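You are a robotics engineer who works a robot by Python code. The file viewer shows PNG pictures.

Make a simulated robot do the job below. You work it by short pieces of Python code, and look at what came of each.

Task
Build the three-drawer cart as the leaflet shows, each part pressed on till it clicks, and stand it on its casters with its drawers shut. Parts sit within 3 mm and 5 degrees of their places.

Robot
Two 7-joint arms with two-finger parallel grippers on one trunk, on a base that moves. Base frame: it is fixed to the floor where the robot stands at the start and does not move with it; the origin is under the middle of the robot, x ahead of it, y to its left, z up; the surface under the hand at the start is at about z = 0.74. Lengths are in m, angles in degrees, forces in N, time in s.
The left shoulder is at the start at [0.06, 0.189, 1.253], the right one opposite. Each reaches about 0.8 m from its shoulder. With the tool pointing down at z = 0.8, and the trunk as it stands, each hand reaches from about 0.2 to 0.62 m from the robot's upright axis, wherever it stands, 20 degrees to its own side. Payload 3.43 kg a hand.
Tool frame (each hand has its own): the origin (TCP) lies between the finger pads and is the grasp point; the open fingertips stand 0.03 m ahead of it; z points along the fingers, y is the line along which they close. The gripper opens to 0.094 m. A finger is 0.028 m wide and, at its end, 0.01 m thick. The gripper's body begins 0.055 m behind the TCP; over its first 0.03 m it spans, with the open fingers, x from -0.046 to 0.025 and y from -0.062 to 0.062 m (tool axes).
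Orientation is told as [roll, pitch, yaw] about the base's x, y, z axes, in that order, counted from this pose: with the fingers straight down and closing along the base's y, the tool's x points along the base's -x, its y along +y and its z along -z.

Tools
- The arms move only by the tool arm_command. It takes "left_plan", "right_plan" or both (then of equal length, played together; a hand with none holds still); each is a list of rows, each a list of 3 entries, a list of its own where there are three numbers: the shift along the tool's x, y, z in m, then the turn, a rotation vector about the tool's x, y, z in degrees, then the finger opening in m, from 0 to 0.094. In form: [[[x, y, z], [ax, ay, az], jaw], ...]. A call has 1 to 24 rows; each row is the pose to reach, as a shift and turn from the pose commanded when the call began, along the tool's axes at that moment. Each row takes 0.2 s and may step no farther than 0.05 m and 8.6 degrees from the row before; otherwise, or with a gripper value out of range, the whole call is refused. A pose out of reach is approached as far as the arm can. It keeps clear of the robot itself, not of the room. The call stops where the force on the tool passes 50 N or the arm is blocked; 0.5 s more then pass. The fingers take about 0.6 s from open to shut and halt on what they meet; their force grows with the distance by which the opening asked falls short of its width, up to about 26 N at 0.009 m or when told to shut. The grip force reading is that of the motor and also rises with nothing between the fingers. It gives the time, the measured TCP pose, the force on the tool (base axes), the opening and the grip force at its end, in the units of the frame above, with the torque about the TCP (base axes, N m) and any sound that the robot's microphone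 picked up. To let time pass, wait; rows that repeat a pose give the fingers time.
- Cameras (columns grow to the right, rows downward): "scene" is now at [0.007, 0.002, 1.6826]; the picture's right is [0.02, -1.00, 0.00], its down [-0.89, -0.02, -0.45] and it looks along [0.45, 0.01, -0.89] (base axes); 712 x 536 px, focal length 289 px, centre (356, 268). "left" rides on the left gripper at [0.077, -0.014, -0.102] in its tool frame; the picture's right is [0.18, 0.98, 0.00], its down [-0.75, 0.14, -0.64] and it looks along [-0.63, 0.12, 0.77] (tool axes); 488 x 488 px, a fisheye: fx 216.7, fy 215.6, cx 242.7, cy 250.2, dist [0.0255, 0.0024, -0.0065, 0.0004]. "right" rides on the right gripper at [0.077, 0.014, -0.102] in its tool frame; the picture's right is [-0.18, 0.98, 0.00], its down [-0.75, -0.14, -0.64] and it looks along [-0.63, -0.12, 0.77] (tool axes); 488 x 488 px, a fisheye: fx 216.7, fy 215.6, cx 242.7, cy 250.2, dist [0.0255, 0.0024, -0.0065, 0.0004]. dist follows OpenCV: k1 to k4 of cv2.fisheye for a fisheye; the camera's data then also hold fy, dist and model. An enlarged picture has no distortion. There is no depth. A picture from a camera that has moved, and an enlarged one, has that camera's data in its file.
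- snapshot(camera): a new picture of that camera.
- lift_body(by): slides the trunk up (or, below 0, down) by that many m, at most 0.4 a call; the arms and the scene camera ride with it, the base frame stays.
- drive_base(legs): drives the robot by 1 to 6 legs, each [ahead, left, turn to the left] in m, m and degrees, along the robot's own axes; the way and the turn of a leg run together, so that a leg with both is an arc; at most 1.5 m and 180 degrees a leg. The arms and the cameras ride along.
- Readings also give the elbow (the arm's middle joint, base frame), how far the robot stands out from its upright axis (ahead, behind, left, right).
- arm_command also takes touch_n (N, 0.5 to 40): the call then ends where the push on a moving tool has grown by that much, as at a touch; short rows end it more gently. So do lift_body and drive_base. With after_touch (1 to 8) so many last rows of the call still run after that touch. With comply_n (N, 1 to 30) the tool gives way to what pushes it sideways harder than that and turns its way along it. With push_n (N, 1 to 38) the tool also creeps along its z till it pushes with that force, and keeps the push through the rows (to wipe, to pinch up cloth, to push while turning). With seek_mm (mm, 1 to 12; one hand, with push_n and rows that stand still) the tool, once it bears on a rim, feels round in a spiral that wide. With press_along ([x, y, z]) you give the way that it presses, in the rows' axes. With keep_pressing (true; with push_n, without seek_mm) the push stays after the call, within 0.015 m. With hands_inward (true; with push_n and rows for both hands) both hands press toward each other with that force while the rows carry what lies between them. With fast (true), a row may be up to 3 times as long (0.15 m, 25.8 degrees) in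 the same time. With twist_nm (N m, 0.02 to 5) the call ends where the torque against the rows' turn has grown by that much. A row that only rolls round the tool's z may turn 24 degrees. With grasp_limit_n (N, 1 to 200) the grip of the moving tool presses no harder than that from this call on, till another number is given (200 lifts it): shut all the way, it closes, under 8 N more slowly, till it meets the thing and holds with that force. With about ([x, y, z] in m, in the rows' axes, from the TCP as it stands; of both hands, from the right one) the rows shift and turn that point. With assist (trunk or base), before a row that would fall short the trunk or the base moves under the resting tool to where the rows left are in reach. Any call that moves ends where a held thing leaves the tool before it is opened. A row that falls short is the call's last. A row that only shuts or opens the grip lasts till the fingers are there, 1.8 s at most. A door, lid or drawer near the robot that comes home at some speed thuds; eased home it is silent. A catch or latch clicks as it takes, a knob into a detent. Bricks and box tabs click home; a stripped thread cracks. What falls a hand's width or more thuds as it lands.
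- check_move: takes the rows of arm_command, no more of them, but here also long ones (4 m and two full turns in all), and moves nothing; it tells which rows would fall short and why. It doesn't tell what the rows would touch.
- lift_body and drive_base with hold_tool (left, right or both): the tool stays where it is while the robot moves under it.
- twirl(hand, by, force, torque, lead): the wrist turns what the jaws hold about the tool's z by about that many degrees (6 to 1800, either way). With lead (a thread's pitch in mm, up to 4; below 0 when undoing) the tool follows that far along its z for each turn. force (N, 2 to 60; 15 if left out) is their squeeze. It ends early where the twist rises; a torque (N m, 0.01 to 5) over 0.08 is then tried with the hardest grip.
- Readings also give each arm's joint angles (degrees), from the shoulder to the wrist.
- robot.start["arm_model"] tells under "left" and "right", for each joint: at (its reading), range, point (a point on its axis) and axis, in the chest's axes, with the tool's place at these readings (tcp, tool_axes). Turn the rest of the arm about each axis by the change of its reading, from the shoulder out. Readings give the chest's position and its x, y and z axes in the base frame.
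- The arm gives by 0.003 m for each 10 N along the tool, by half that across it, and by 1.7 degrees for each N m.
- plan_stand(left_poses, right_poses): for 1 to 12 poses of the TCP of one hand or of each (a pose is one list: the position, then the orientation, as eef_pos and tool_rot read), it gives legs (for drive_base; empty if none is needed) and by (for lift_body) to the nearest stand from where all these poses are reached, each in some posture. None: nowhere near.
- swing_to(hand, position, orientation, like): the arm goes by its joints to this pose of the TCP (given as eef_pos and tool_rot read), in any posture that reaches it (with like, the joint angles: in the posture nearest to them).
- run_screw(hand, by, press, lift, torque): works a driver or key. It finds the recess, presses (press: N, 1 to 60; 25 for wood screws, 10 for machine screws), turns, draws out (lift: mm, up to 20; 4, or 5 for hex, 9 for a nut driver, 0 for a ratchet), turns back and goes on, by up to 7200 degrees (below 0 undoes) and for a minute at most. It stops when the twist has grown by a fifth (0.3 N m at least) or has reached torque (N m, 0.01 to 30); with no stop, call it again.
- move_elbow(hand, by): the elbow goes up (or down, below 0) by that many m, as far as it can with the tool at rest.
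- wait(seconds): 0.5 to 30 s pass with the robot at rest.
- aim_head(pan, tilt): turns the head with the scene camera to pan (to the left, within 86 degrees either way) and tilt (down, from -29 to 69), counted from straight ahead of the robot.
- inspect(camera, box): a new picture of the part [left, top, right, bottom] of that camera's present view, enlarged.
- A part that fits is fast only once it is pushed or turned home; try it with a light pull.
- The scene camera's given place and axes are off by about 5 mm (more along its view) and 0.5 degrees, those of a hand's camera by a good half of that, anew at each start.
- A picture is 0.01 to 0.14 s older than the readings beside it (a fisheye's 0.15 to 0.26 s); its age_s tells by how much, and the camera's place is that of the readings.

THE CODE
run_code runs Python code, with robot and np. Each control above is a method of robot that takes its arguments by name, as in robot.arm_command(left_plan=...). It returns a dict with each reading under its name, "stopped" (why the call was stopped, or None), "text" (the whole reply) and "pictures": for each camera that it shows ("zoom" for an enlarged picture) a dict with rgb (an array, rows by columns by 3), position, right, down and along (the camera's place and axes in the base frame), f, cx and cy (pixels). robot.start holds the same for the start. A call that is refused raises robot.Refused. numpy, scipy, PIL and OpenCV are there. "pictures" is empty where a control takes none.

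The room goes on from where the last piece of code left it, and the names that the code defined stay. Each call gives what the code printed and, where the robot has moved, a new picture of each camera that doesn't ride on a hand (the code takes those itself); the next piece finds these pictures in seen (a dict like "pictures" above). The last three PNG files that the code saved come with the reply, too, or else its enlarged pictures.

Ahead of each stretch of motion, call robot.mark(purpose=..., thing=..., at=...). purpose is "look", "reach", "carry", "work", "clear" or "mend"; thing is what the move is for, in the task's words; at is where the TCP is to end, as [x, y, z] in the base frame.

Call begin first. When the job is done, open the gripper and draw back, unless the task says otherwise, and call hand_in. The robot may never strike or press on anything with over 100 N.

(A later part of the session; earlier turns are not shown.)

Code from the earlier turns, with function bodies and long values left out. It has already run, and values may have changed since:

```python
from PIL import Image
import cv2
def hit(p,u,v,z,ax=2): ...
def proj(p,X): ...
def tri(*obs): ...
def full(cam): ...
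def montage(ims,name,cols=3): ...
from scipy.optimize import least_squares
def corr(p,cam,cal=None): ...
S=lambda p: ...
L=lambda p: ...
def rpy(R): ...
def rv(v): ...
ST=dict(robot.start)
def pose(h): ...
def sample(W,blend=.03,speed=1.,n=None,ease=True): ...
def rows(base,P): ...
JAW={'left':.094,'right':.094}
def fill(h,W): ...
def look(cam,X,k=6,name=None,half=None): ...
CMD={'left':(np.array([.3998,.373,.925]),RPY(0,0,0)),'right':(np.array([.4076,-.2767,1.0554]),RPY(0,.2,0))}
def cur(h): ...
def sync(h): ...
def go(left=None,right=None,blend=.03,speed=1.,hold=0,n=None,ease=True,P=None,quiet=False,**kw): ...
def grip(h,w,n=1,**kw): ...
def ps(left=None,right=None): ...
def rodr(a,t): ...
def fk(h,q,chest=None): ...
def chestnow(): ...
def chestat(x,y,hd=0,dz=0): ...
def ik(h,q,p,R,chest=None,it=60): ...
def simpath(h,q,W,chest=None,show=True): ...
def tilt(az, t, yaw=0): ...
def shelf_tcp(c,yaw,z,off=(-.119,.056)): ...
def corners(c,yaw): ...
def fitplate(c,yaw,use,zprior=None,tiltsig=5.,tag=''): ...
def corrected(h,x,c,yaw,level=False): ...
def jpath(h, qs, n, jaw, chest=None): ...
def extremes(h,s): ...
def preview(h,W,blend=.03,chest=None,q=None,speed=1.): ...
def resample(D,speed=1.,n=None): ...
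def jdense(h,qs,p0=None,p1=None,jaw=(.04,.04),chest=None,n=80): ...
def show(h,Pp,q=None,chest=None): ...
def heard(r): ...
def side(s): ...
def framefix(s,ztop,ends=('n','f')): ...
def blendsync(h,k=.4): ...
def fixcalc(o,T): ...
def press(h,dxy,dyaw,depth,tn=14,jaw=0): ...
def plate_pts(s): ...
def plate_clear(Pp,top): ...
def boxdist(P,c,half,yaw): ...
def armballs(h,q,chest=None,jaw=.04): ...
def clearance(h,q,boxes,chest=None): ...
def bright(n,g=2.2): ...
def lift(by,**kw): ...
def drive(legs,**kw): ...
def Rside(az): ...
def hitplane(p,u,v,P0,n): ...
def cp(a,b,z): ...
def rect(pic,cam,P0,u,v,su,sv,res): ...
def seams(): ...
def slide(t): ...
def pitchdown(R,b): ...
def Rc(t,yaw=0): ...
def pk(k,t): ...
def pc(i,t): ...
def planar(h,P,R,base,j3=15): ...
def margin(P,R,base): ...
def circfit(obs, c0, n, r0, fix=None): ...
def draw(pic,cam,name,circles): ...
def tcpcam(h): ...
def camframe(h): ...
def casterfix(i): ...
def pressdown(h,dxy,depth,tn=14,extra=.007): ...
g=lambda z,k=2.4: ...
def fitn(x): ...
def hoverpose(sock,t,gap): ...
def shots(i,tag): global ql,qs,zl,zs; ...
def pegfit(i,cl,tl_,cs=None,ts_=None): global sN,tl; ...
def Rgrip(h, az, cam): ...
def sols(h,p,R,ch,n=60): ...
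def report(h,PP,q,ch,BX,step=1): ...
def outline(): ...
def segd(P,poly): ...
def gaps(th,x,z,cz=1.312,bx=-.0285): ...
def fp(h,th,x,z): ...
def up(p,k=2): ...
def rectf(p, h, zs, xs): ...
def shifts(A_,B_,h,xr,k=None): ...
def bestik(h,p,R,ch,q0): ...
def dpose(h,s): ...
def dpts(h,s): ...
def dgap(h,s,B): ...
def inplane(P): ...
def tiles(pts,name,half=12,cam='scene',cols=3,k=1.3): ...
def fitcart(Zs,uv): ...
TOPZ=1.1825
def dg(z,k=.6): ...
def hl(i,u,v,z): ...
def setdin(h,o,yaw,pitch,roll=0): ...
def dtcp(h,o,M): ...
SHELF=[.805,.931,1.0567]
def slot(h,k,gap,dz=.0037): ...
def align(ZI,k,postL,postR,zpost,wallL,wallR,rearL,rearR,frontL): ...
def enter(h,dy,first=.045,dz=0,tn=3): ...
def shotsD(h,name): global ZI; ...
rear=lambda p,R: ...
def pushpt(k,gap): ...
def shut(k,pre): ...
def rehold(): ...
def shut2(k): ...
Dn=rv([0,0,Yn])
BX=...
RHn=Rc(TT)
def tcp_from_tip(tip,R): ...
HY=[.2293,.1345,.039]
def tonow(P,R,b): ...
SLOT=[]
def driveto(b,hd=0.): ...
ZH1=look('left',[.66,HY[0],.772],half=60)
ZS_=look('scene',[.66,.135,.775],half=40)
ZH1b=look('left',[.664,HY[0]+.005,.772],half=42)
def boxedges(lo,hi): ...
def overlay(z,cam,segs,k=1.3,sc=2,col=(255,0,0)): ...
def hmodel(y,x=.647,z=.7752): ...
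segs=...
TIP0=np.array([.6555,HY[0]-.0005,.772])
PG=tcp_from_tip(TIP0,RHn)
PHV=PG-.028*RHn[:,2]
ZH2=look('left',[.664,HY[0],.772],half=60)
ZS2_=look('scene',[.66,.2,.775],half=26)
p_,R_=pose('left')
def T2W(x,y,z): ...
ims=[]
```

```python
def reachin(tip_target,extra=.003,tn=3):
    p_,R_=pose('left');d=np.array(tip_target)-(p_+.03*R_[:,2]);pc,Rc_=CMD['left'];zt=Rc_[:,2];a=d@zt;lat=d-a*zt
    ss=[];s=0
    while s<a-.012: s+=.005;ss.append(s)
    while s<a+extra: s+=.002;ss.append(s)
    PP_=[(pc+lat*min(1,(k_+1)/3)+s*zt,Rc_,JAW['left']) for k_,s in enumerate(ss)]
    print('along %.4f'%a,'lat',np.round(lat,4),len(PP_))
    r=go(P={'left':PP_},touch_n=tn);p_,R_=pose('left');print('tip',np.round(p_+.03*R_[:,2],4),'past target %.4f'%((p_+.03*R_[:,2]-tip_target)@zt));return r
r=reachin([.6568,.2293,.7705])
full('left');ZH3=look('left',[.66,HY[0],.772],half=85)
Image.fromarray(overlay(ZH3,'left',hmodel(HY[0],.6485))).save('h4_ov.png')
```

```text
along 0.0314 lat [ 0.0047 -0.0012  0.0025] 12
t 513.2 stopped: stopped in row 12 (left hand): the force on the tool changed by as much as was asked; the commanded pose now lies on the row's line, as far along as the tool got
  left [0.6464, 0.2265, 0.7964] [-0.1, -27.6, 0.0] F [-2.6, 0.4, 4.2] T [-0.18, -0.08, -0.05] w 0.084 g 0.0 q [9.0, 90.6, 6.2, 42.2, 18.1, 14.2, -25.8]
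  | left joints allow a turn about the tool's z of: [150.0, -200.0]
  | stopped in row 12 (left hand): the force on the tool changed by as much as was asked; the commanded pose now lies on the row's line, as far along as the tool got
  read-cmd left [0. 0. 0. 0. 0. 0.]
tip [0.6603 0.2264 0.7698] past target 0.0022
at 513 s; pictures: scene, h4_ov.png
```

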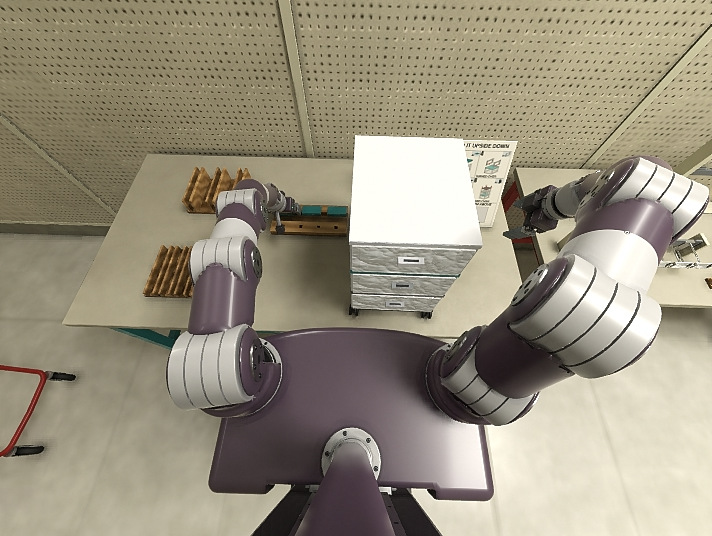

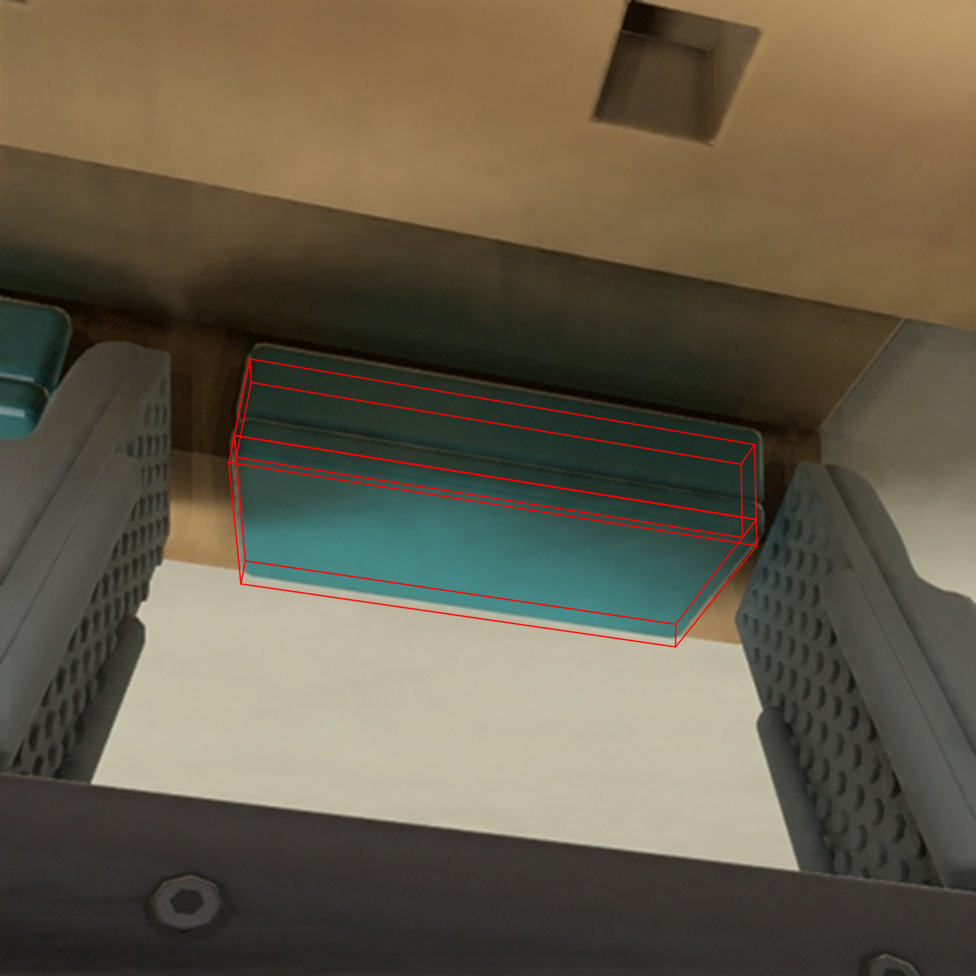

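```python
pc,Rc_=CMD['left'];pn=pc+[0,.0025,0]-.0013*Rc_[:,2]
r=go(P={'left':[(pn,Rc_,.08),(pn,Rc_,.055),(pn,Rc_,.055),(pn,Rc_,.055)]})
full('left');ZH4=look('left',[.66,HY[0],.772],half=85)
Image.fromarray(overlay(ZH4,'left',hmodel(HY[0],.6485))).save('h5_ov.png')
```

```text
t 514.2 stopped: None
  left [0.6441, 0.2305, 0.7982] [0.0, -27.5, 0.0] F [-1.0, -0.9, -0.8] T [0.0, -0.02, 0.0] w 0.0713 g 26.4 q [9.4, 89.9, 6.9, 42.6, 18.9, 14.0, -27.0]
  | left_mean force: [-0.45, 0.69, -0.36]
  | right_mean force: [0.2, -0.16, 0.08]
  | left joints allow a turn about the tool's z of: [150.0, -200.0]
  read-cmd left [-1.7  1.5  0.6  0.1  0.1  0. ]
at 514 s; pictures: scene, h5_ov.png
```

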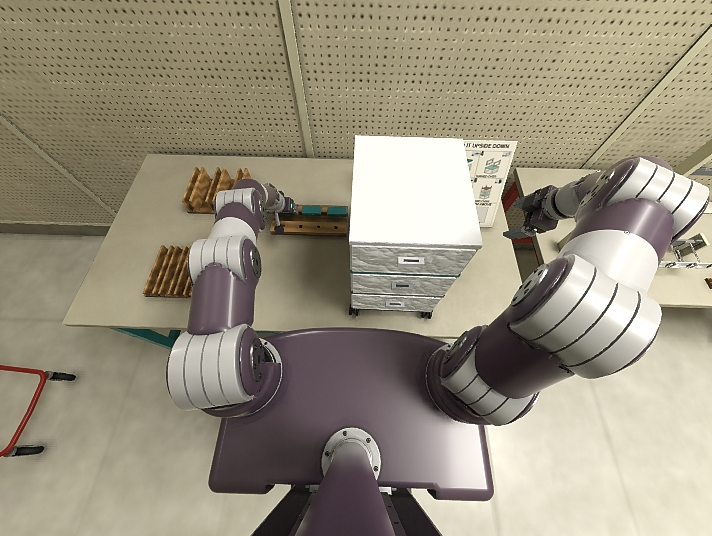

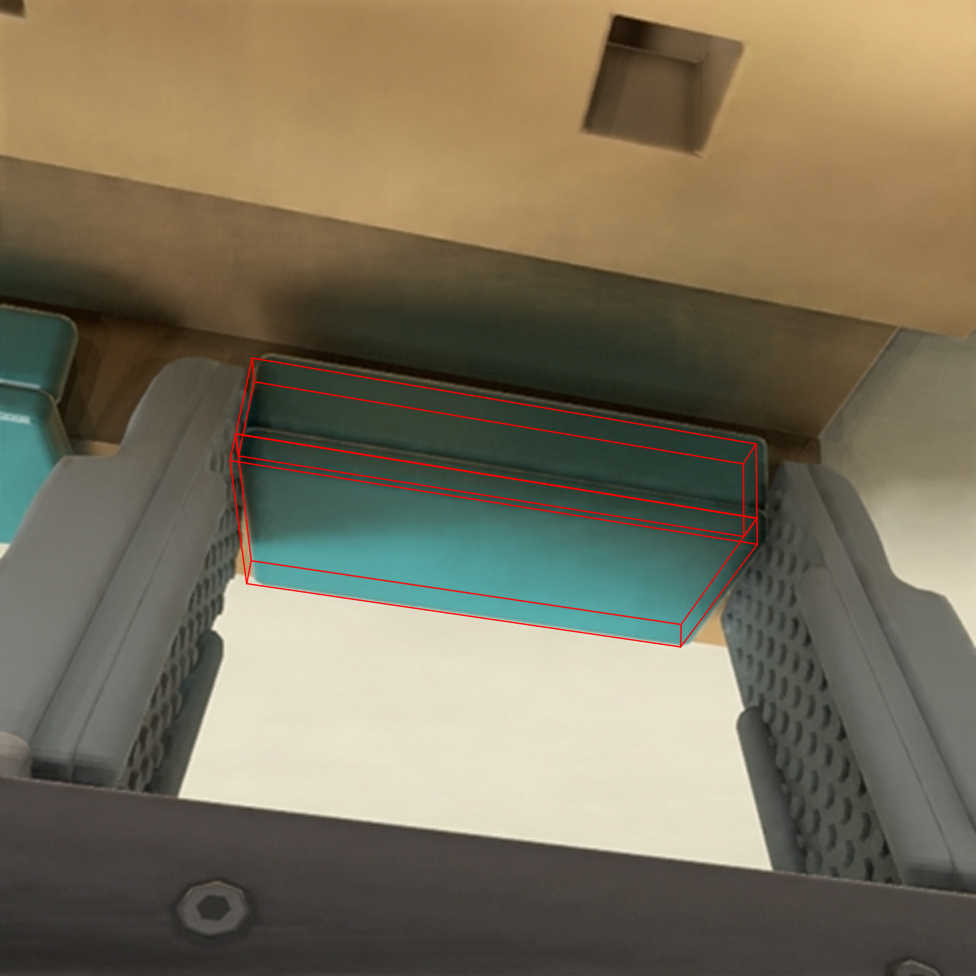

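```python
GRIP1=pose('left');ZG1=ZH4
BFT=np.array([-.27,-.045])
pc,Rc_=CMD['left']
PT1=np.array([.585,.13,.885])
W_=fill('left',[(pc+[0,0,.05],None,None),(PT1,Rc(16),None)])
pre=[(pc+[0,0,z],Rc_,JAW['left']) for z in(.003,.008,.015,.024)]
PL=pre+sample([pre[-1]]+W_[1:],blend=.02,speed=.9)
report('left',PL,np.array(ST['left_joint angles']),None,BX,step=2)
robot.mark(purpose='carry',thing='first handle',at=[.232,-.154,.909])
r=go(P={'left':PL},hold=2)
full('left');full('scene')
ZL5=look('left',pose('left')[0]+.035*pose('left')[1][:,2],half=85)
ZL6=look('left',[.674,HY[0],.771],half=40)
ZS5=look('scene',[.66,.2,.775],half=26)
montage([overlay(ZL5,'left',[]),overlay(ZL6,'left',[])],'h6_l.png',cols=2)
Image.fromarray(overlay(ZS5,'scene',hmodel(HY[0]-.0005,.6485))).save('h6_s.png')
```

```text
[0.646 0.229 0.801] [  9.  90.   6.  42.  19.  15. -27.] 0.000 cart 0.148(mid) brk 0.250(mid) table 0.096(cam) tip 0.280 0.536 0.034
[0.646 0.229 0.813] [  9.  87.   7.  44.  19.  14. -27.] 0.000 cart 0.149(mid) brk 0.252(mid) table 0.108(cam) tip 0.280 0.534 0.046
[0.645 0.228 0.841] [  9.  81.   9.  50.  19.  14. -27.] 0.000 cart 0.152(mid) brk 0.258(mid) table 0.137(cam) tip 0.278 0.529 0.075
[0.61  0.171 0.869] [ 3. 70. 10. 64.  5. 15. -8.] 0.000 cart 0.141(elbow) brk 0.251(mid) table 0.172(body) tip 0.213 0.462 0.101
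[0.585 0.13  0.885] [-2. 65. 11. 69. -1. 18.  2.] 0.000 cart 0.101(body) brk 0.243(mid) table 0.191(body) tip 0.166 0.413 0.116
t 516.5 stopped: None
  left [0.5829, 0.1303, 0.8853] [0.3, -16.1, 0.0] F [0.3, -0.1, 0.1] T [-0.03, 0.01, 0.01] w 0.0713 g 26.3 q [-1.8, 64.1, 12.0, 70.3, -2.2, 17.4, 3.7]
  | left_mean force: [0.25, -0.2, -0.17]
  | right_mean force: [-0.04, 0.05, -0.21]
  | left joints allow a turn about the tool's z of: [170.0, -170.0]
  read-cmd left [-2.1  0.3  0.3  0.3 -0.1  0.1]
at 517 s; pictures: scene, h6_l.png, h6_s.png
```

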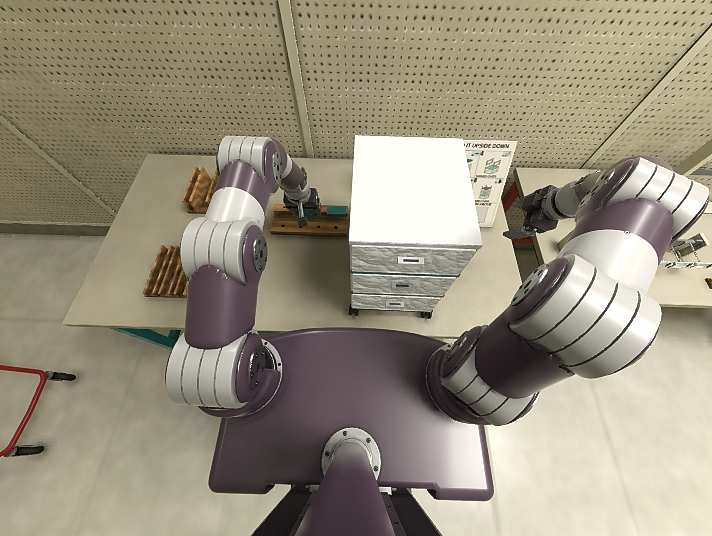

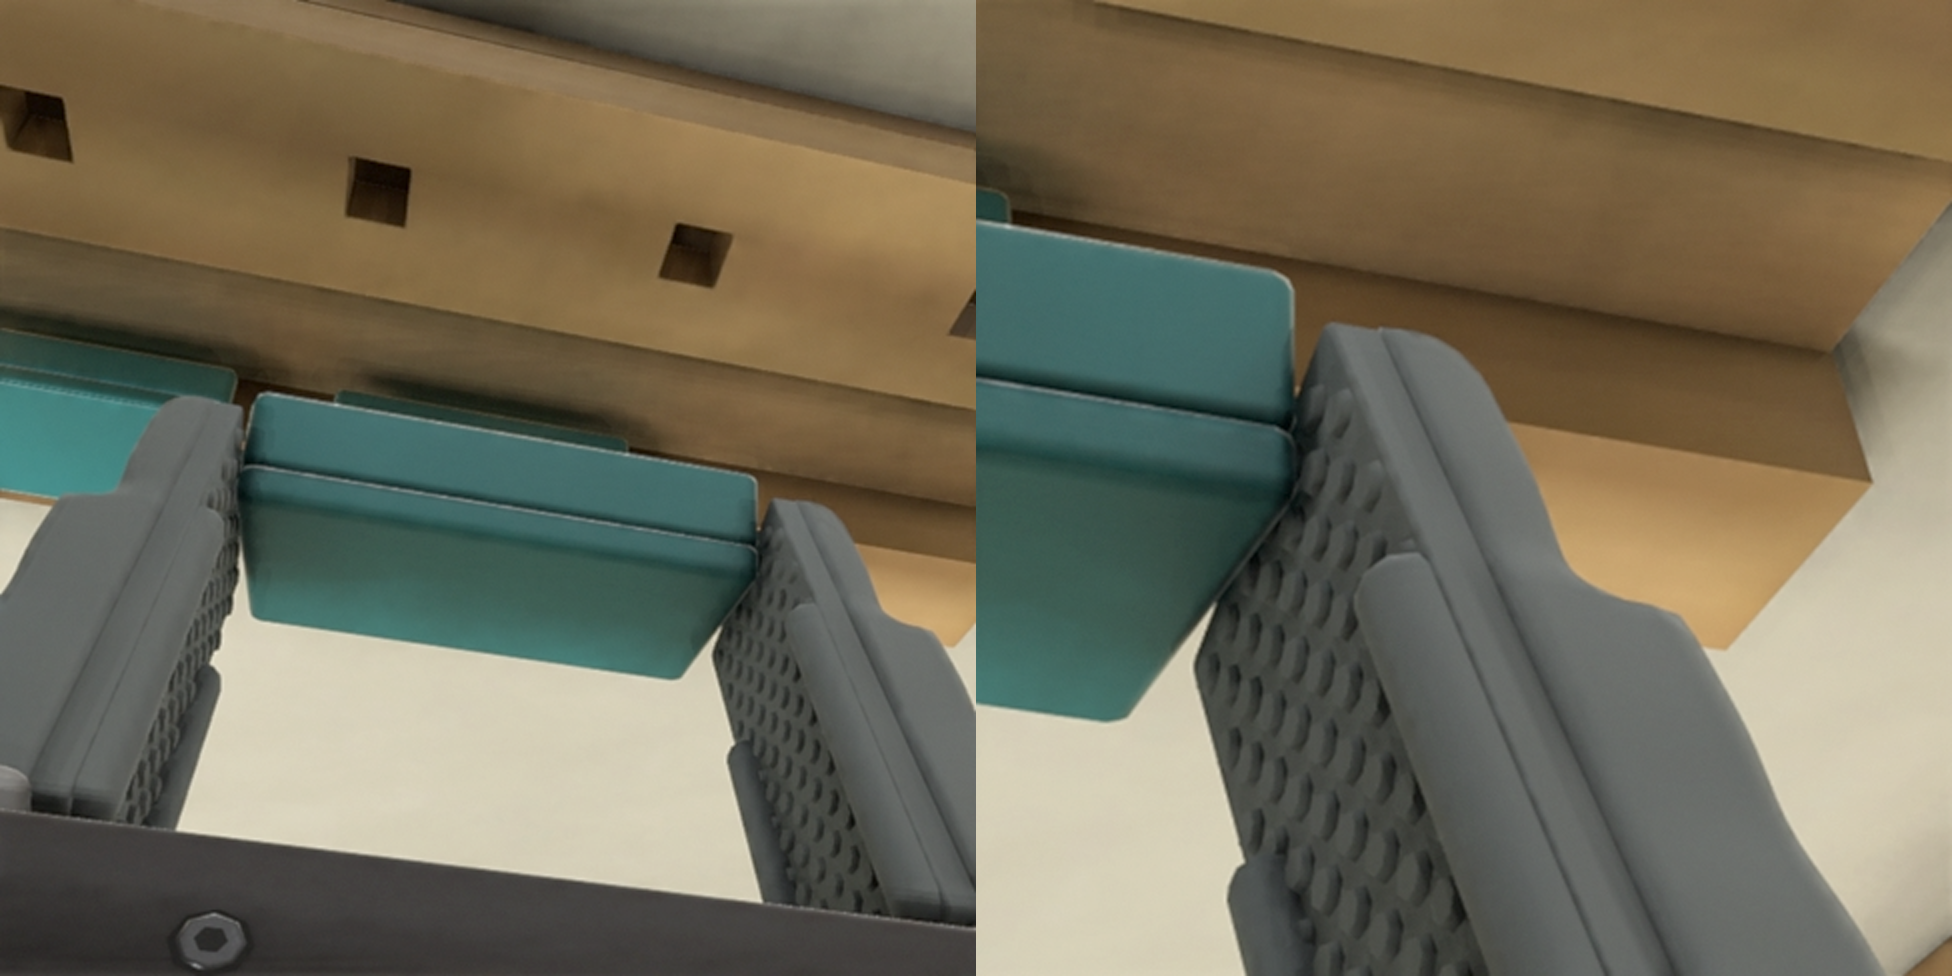

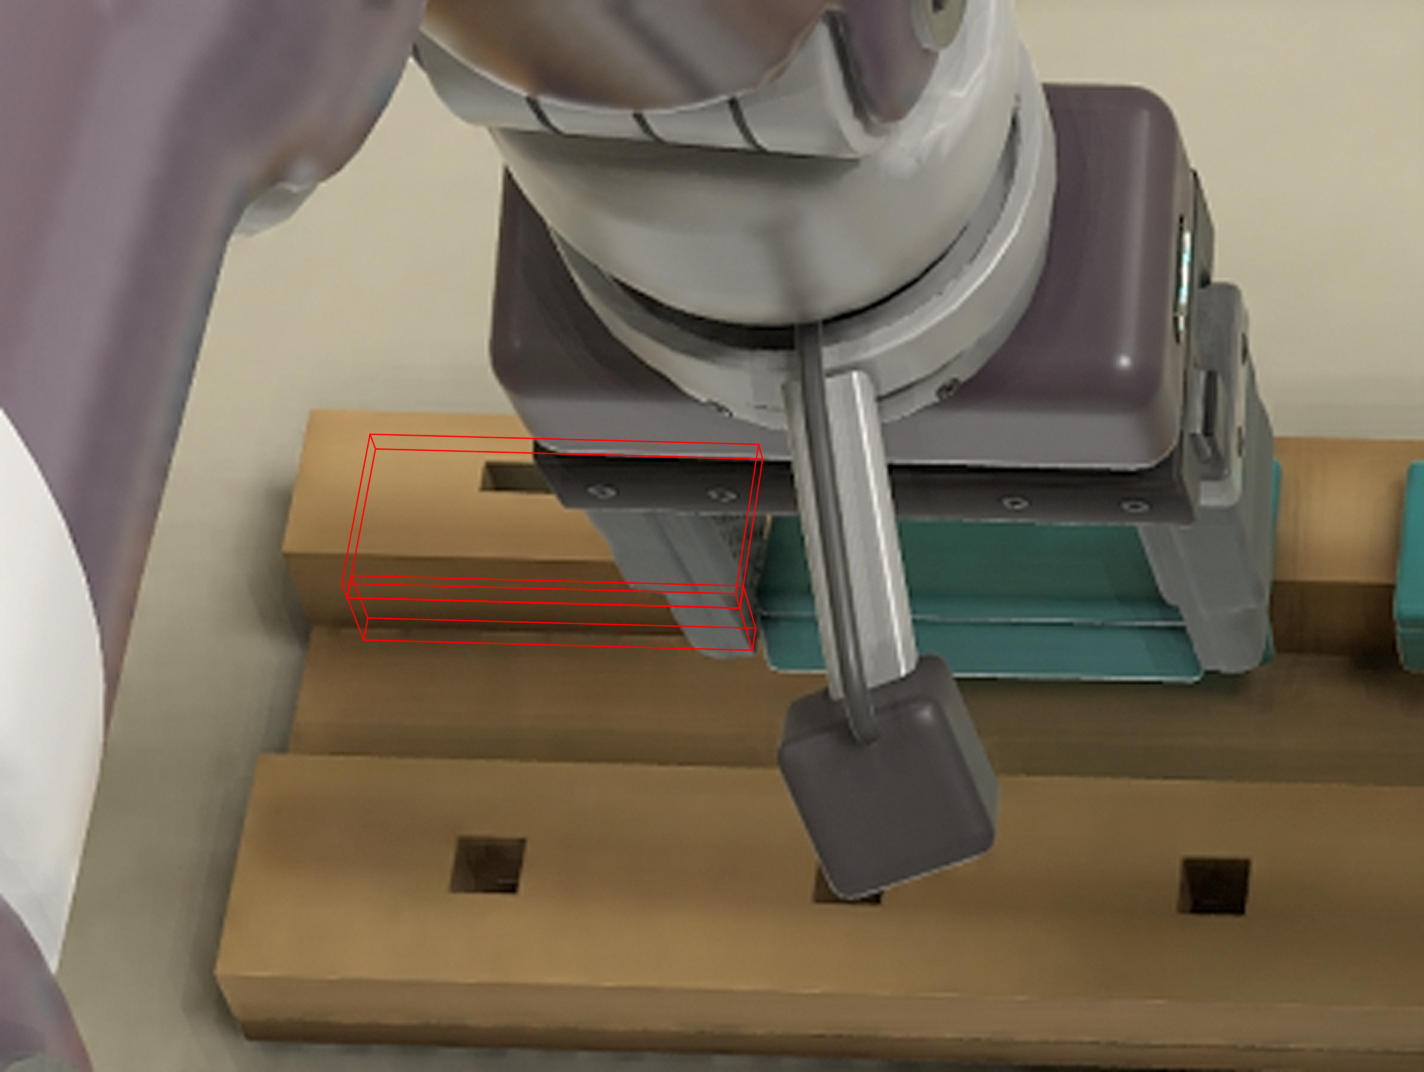

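```python
hs=lambda u,v,z=.771:hit(S(ZS5),u/2-.25,v/2-.25,z)
print('slot',np.round(hs(484,461),4),np.round(hs(480,490),4),'ledge',np.round(hs(283,551),4),np.round(hs(311,409),4),np.round(hs(480,557),4),np.round(hs(490,414),4))
# handle model in the tool frame
def toolpic(z,cam='left'):
    p_,R_=pose(cam);q_=dict(corr(z,cam));q_['position']=R_.T@(q_['position']-p_)
    for k_ in('right','down','along'): q_[k_]=R_.T@q_[k_]
    return q_
def fithandle(zt,uv,x0=None):
    # handle frame: origin front-top-middle, x toward the back; pose in tool frame: y, and x,z,pitch
    pts={'ntl':[0,.03565,0],'ntr':[0,-.03565,0],'lbl':[0,.03565,-.0165],'lbr':[0,-.03565,-.0165],'ftl':[.034,.03565,0],'ftr':[.034,-.03565,0],'sl':[0,.03565,-.004],'sr':[0,-.03565,-.004]}
    def f(x):
        R_=Rc(x[3]).T;return np.concatenate([proj(zt,x[:3]+R_@pts[k_])-u for k_,u in uv.items()])
    s=least_squares(f,[.007,0,.022,27.5],x_scale=[1e-3]*3+[1]);print('handle in tool',np.round(s.x,4),'res',np.round(s.fun,1));return s.x
h2=lambda d:{k_:np.array(v)/2-.25 for k_,v in d.items()}
ZT5=toolpic(ZL5)
x5=fithandle(ZT5,h2(dict(sl=(757,546),sr=(243,463),lbl=(757,476),lbr=(257,391),ftl=(682,682),ftr=(253,618))))
print('by rack model',GRIP1[1].T@(np.array([.648,.2305,.775])-GRIP1[0]))
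robot.mark(purpose='carry',thing='first handle',at=[.335,.13,.885])
r=driveto(BFT)
```

```text
slot [0.6803 0.2441 0.771 ] [0.6736 0.2439 0.771 ] ledge [0.6585 0.2778 0.771 ] [0.6912 0.2777 0.771 ] [0.6583 0.2417 0.771 ] [0.6912 0.2445 0.771 ]
handle in tool [ 0.0084  0.001   0.0219 25.4564] res [ 0.7  1.   0.2 -0.4 -0.5  0.3  1.3 -0.7 -0.8 -0.1 -1.4 -0.2]
by rack model [0.0073 0.     0.0224]
t 518.4 stopped: None
  left [0.3456, 0.1254, 0.8829] [0.2, -15.9, -0.3] F [-1.1, 0.3, -1.0] T [0.03, 0.01, 0.0] w 0.0713 g 25.8 q [-1.8, 64.4, 11.9, 70.0, -2.1, 17.5, 3.6]
  right [0.2156, -0.4714, 1.0294] [-17.2, -16.5, 72.6] F [0.7, 0.1, 0.7] T [-0.01, 0.03, -0.03] w 0.0802 g 0.0 q [38.5, 17.0, 57.4, 58.4, 33.6, 41.0, -133.2]
base [-0.2558 -0.0452 -0.2   ] [array([-7.2,  4.7, -2.1]), array([-2.5,  0.5, -0.6])]
at 518 s; pictures: scene
```

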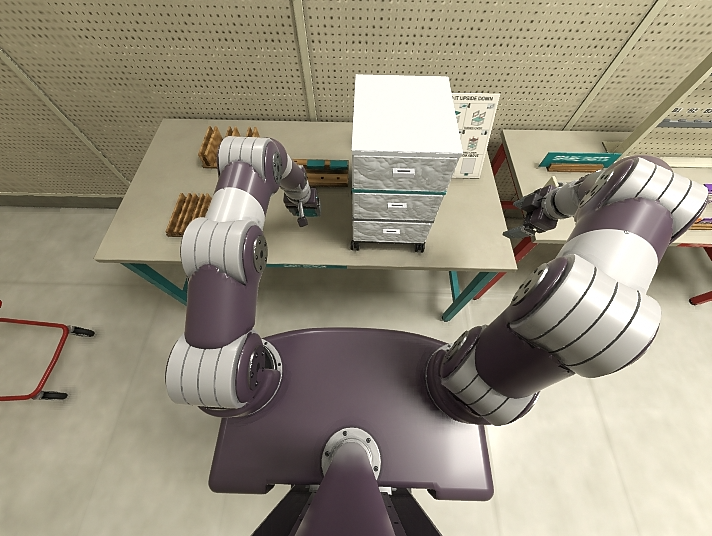

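```python
p_,R_=pose('left');CMD['left']=(p_-np.array([-.002,.0003,.0003]),rv([0,0,-.3])@Rc(16))
HT=np.array([.0078,.0005,.0222]);RF=Rc(27.6,-.55)
def seat_tcp(slot,HT,RF): return np.array(slot)+[-.028,.0003,.0042]-RF@HT
SE=seat_tcp(SLOT[0],HT,RF);print('seat',SE)
HV=SE+[-.004,0,.022]
W_=fill('left',[([.205,.075,.915],Rc(8),None),([.185,-.06,.932],Rc(16),None),([.195,HV[1],HV[2]+.002],Rc(26,-.5),None),(HV,RF,None)])
PL=sample(W_,blend=[.06,.05,.025],speed=.95)
report('left',PL,np.array(ST['left_joint angles']),None,BX,step=1)
print('handle far corners clearance',np.round([min(boxdist(s[0]+s[1]@(HT+Rc(27.6).T@[.035,y_,0]),np.array(b[0]),np.array(b[1]),b[2])[0] for y_ in(-.036,0,.036) for b in BX.values()) for s in PL],3))
r=robot.check_move(left_plan=rows(CMD['left'],PL));print(r['text'])
```

```text
seat [ 0.2299 -0.1545  0.9093]
[0.327 0.118 0.887] [-3. 61. 14. 74. -2. 16.  5.] 0.000 cart 0.086(body) brk 0.185(body) table 0.194(body) tip 0.149 0.255 0.118
[0.289 0.104 0.896] [-5. 55. 17. 82. -4. 13.  9.] 0.000 cart 0.073(body) brk 0.171(body) table 0.204(body) tip 0.135 0.235 0.127
[0.251 0.091 0.905] [-7. 49. 20. 90. -6. 11. 13.] 0.000 cart 0.059(body) brk 0.158(body) table 0.214(body) tip 0.122 0.220 0.135
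[0.219 0.068 0.913] [-11.  44.  23.  95. -11.   9.  22.] 0.000 cart 0.039(body) brk 0.134(body) table 0.224(body) tip 0.109 0.199 0.143
[0.2   0.032 0.92 ] [-17.  38.  29.  94. -22.   8.  39.] 0.000 cart 0.036(body) brk 0.101(body) table 0.234(body) tip 0.091 0.169 0.151
[ 0.193 -0.008  0.925] [-23.  33.  38.  88. -32.  10.  54.] 0.000 cart 0.045(body) brk 0.066(body) table 0.240(body) tip 0.075 0.133 0.157
[ 0.189 -0.048  0.93 ] [-30.  30.  46.  81. -39.  12.  67.] 0.000 cart 0.052(body) brk 0.042(body) table 0.244(body) tip 0.074 0.100 0.161
[ 0.189 -0.089  0.932] [-36.  28.  51.  73. -45.  16.  78.] 0.000 cart 0.056(body) brk 0.041(body) table 0.244(body) tip 0.072 0.069 0.164
[ 0.192 -0.13   0.933] [-41.  30.  55.  64. -50.  20.  87.] 0.000 cart 0.057(body) brk 0.043(body) table 0.242(body) tip 0.066 0.051 0.166
[ 0.209 -0.154  0.932] [-43.  34.  54.  57. -53.  23.  90.] 0.000 cart 0.044(body) brk 0.029(body) table 0.235(body) tip 0.047 0.032 0.166
[ 0.226 -0.154  0.931] [-42.  37.  52.  55. -53.  23.  88.] 0.000 cart 0.029(body) brk 0.014(body) table 0.231(body) tip 0.030 0.015 0.165
handle far corners clearance [ 0.113  0.1    0.086  0.067  0.049  0.047  0.049  0.033  0.026  0.008
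 -0.007]
every row is in reach
at 518 s; pictures: scene
```

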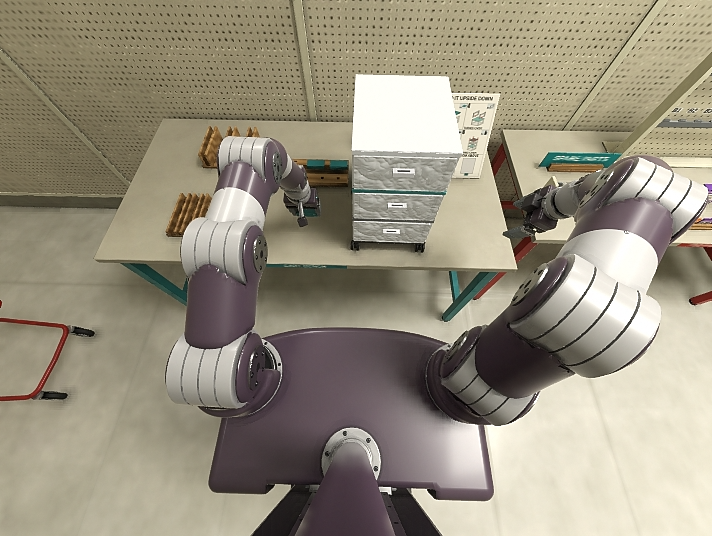

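```python
HV=SE+[-.004,0,.024]
W_=fill('left',[([.205,.075,.915],Rc(3),None),([.185,-.06,.934],Rc(13),None),([.195,HV[1],HV[2]+.002],Rc(26,-.5),None),(HV,RF,None)])
PL=sample(W_,blend=[.06,.05,.025],speed=.9)
robot.mark(purpose='carry',thing='first handle',at=SE.tolist())
r=go(P={'left':PL},hold=2)
def handsegs(HT,pitch=27.6):
    p_,R_=pose('left');o=p_+R_@HT;M_=R_@Rc(pitch).T
    E_=boxedges([0,-.0357,-.004],[.0345,.0357,0])+boxedges([.0255,-.015,-.016],[.0305,.015,-.004])
    return [(o+M_@a,o+M_@b) for a,b in E_]
def slotsegs(sl):
    E_=boxedges([-.003,-.0155,0],[.003,.0155,0.00001])+boxedges([-.007,-.0265,-.012],[.008,.0265,0])
    return [(sl+Dn@a,sl+Dn@b) for a,b in E_]
pL=full('left');pR=full('right');full('scene')
ZR1=look('right',SLOT[0]+[0,0,.012],half=20)
montage([overlay(ZR1,'right',[],k=1.0),overlay(ZR1,'right',handsegs(HT)+slotsegs(SLOT[0]),k=1.0)],'h7_r.png',cols=2)
Image.fromarray(cv2.resize(g(pL,1.1),None,fx=2,fy=2,interpolation=cv2.INTER_CUBIC)).save('h7_l.png')
```

```text
t 521.4 stopped: None
  left [0.2234, -0.1528, 0.935] [0.2, -27.6, -0.8] F [-0.2, 0.5, 0.8] T [-0.01, -0.04, -0.02] w 0.0713 g 25.7 q [-41.9, 37.8, 46.3, 61.8, -55.6, 21.8, 91.5]
  | left_mean force: [0.83, 0.08, -0.33]
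  | right_mean force: [-0.25, 0.11, -0.12]
  | left joints allow a turn about the tool's z of: [280.0, -100.0]
  read-cmd left [-2.5  1.7  1.7  0.2 -0.  -0.2]
at 521 s; pictures: scene, h7_r.png, h7_l.png
```

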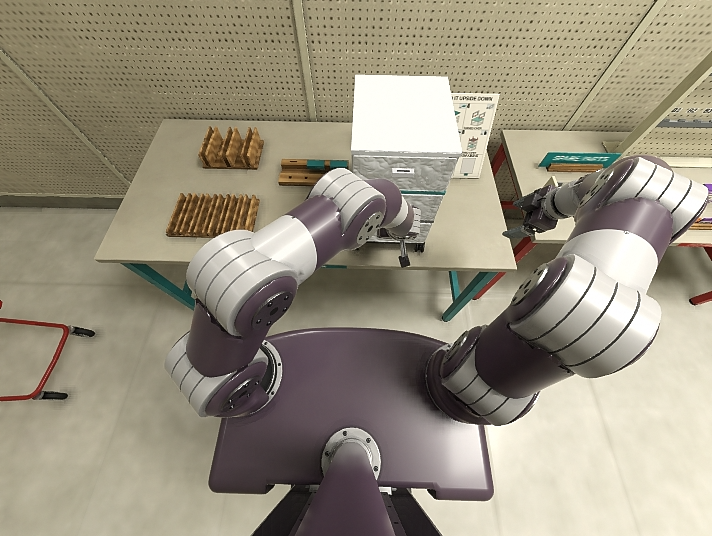

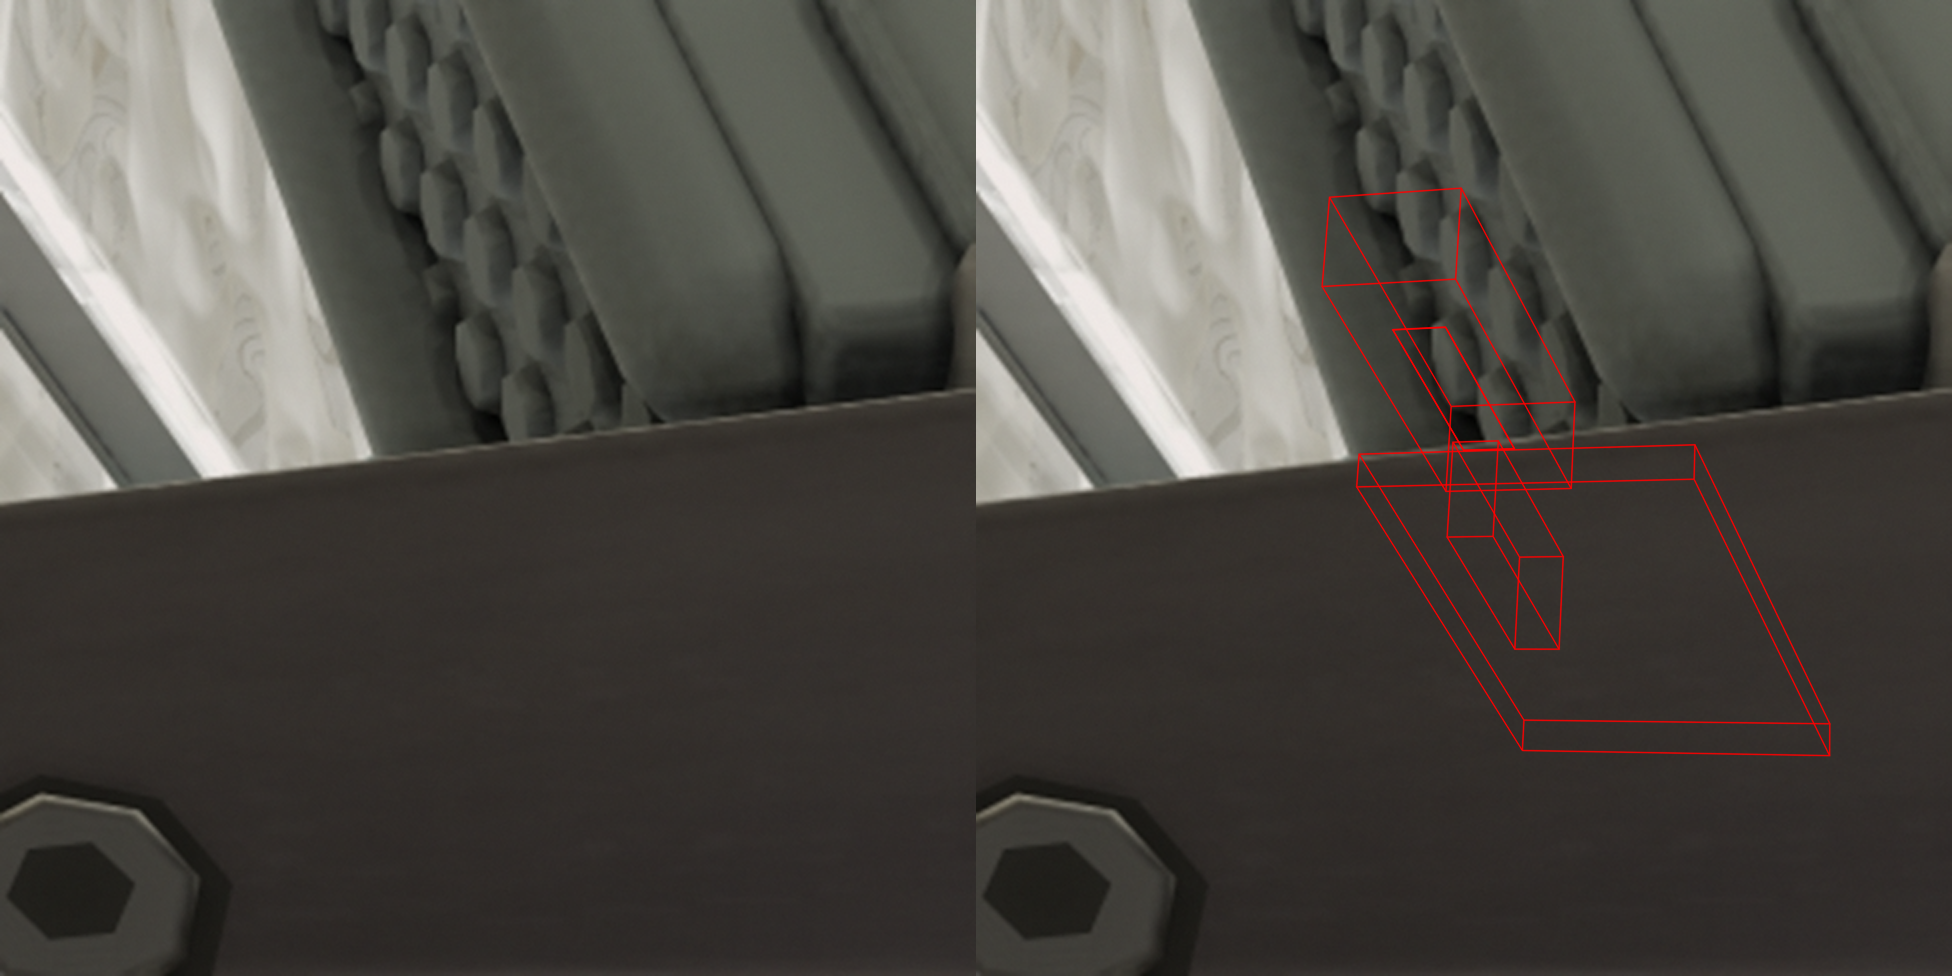

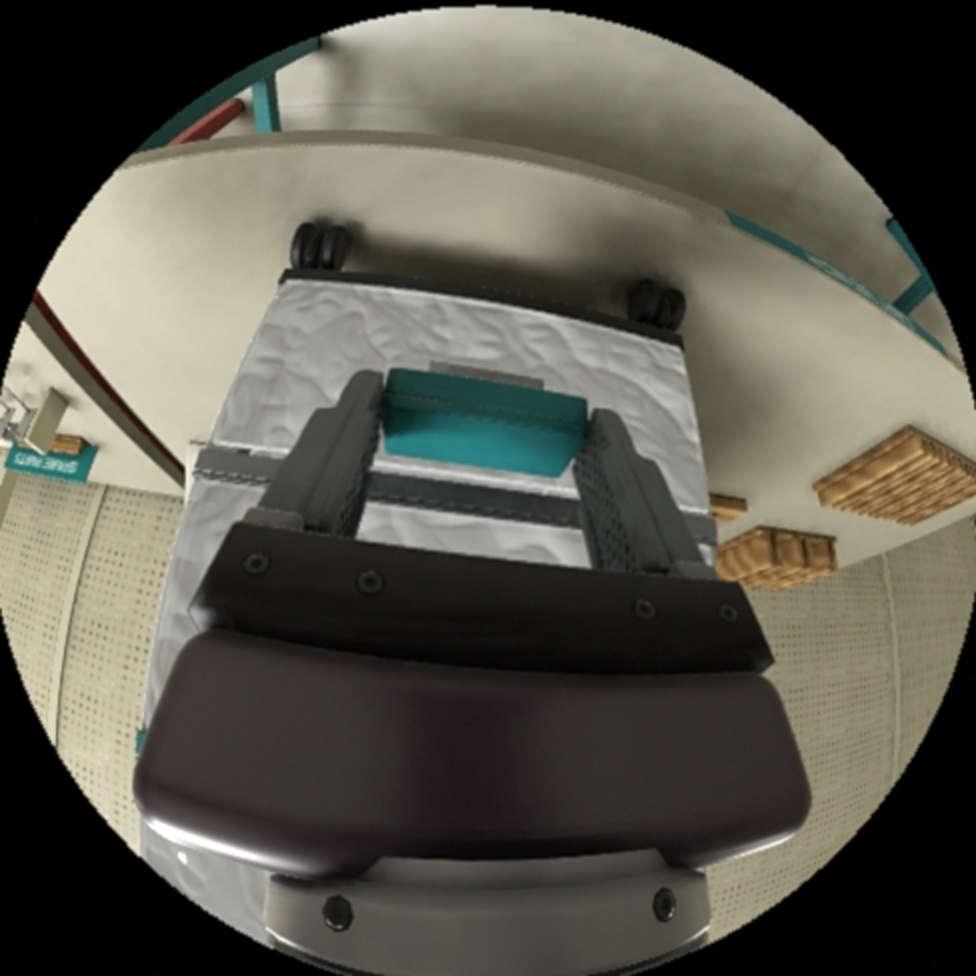

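```python
ZL7=look('left',SLOT[0]+[-.012,0,0],half=62)
sg=slotsegs(SLOT[0])+handsegs(HT)
pts=[cp(-.14425,.125,SHELF[0]),cp(-.14425,-.125,SHELF[0]),cp(-.14425,.125,SHELF[1]),cp(-.14425,-.125,SHELF[1])]
Zc=[look('left',X_,half=20) for X_ in pts]
def cartsegs():
    E_=[]
    for s in SHELF+[TOPZ]: E_+=[(cp(-.14425,b0,s-dz_),cp(-.14425,b1,s-dz_)) for b0,b1 in((.125,.09),(-.125,-.09)) for dz_ in(0,.012)]
    for b in(.125,-.125): E_+=[(cp(-.14425,b,z_),cp(-.14425,b,z_+.02)) for z_ in np.arange(.793,1.17,.02)]
    return E_
montage([overlay(ZL7,'left',[],k=1.1),overlay(ZL7,'left',sg,k=1.1)],'h7_l2.png',cols=2)
montage([overlay(z,'left',cartsegs(),k=1.4,sc=1) for z in Zc],'h7_c.png',cols=2)
```

```text
at 521 s; pictures: h7_l2.png, h7_c.png
```

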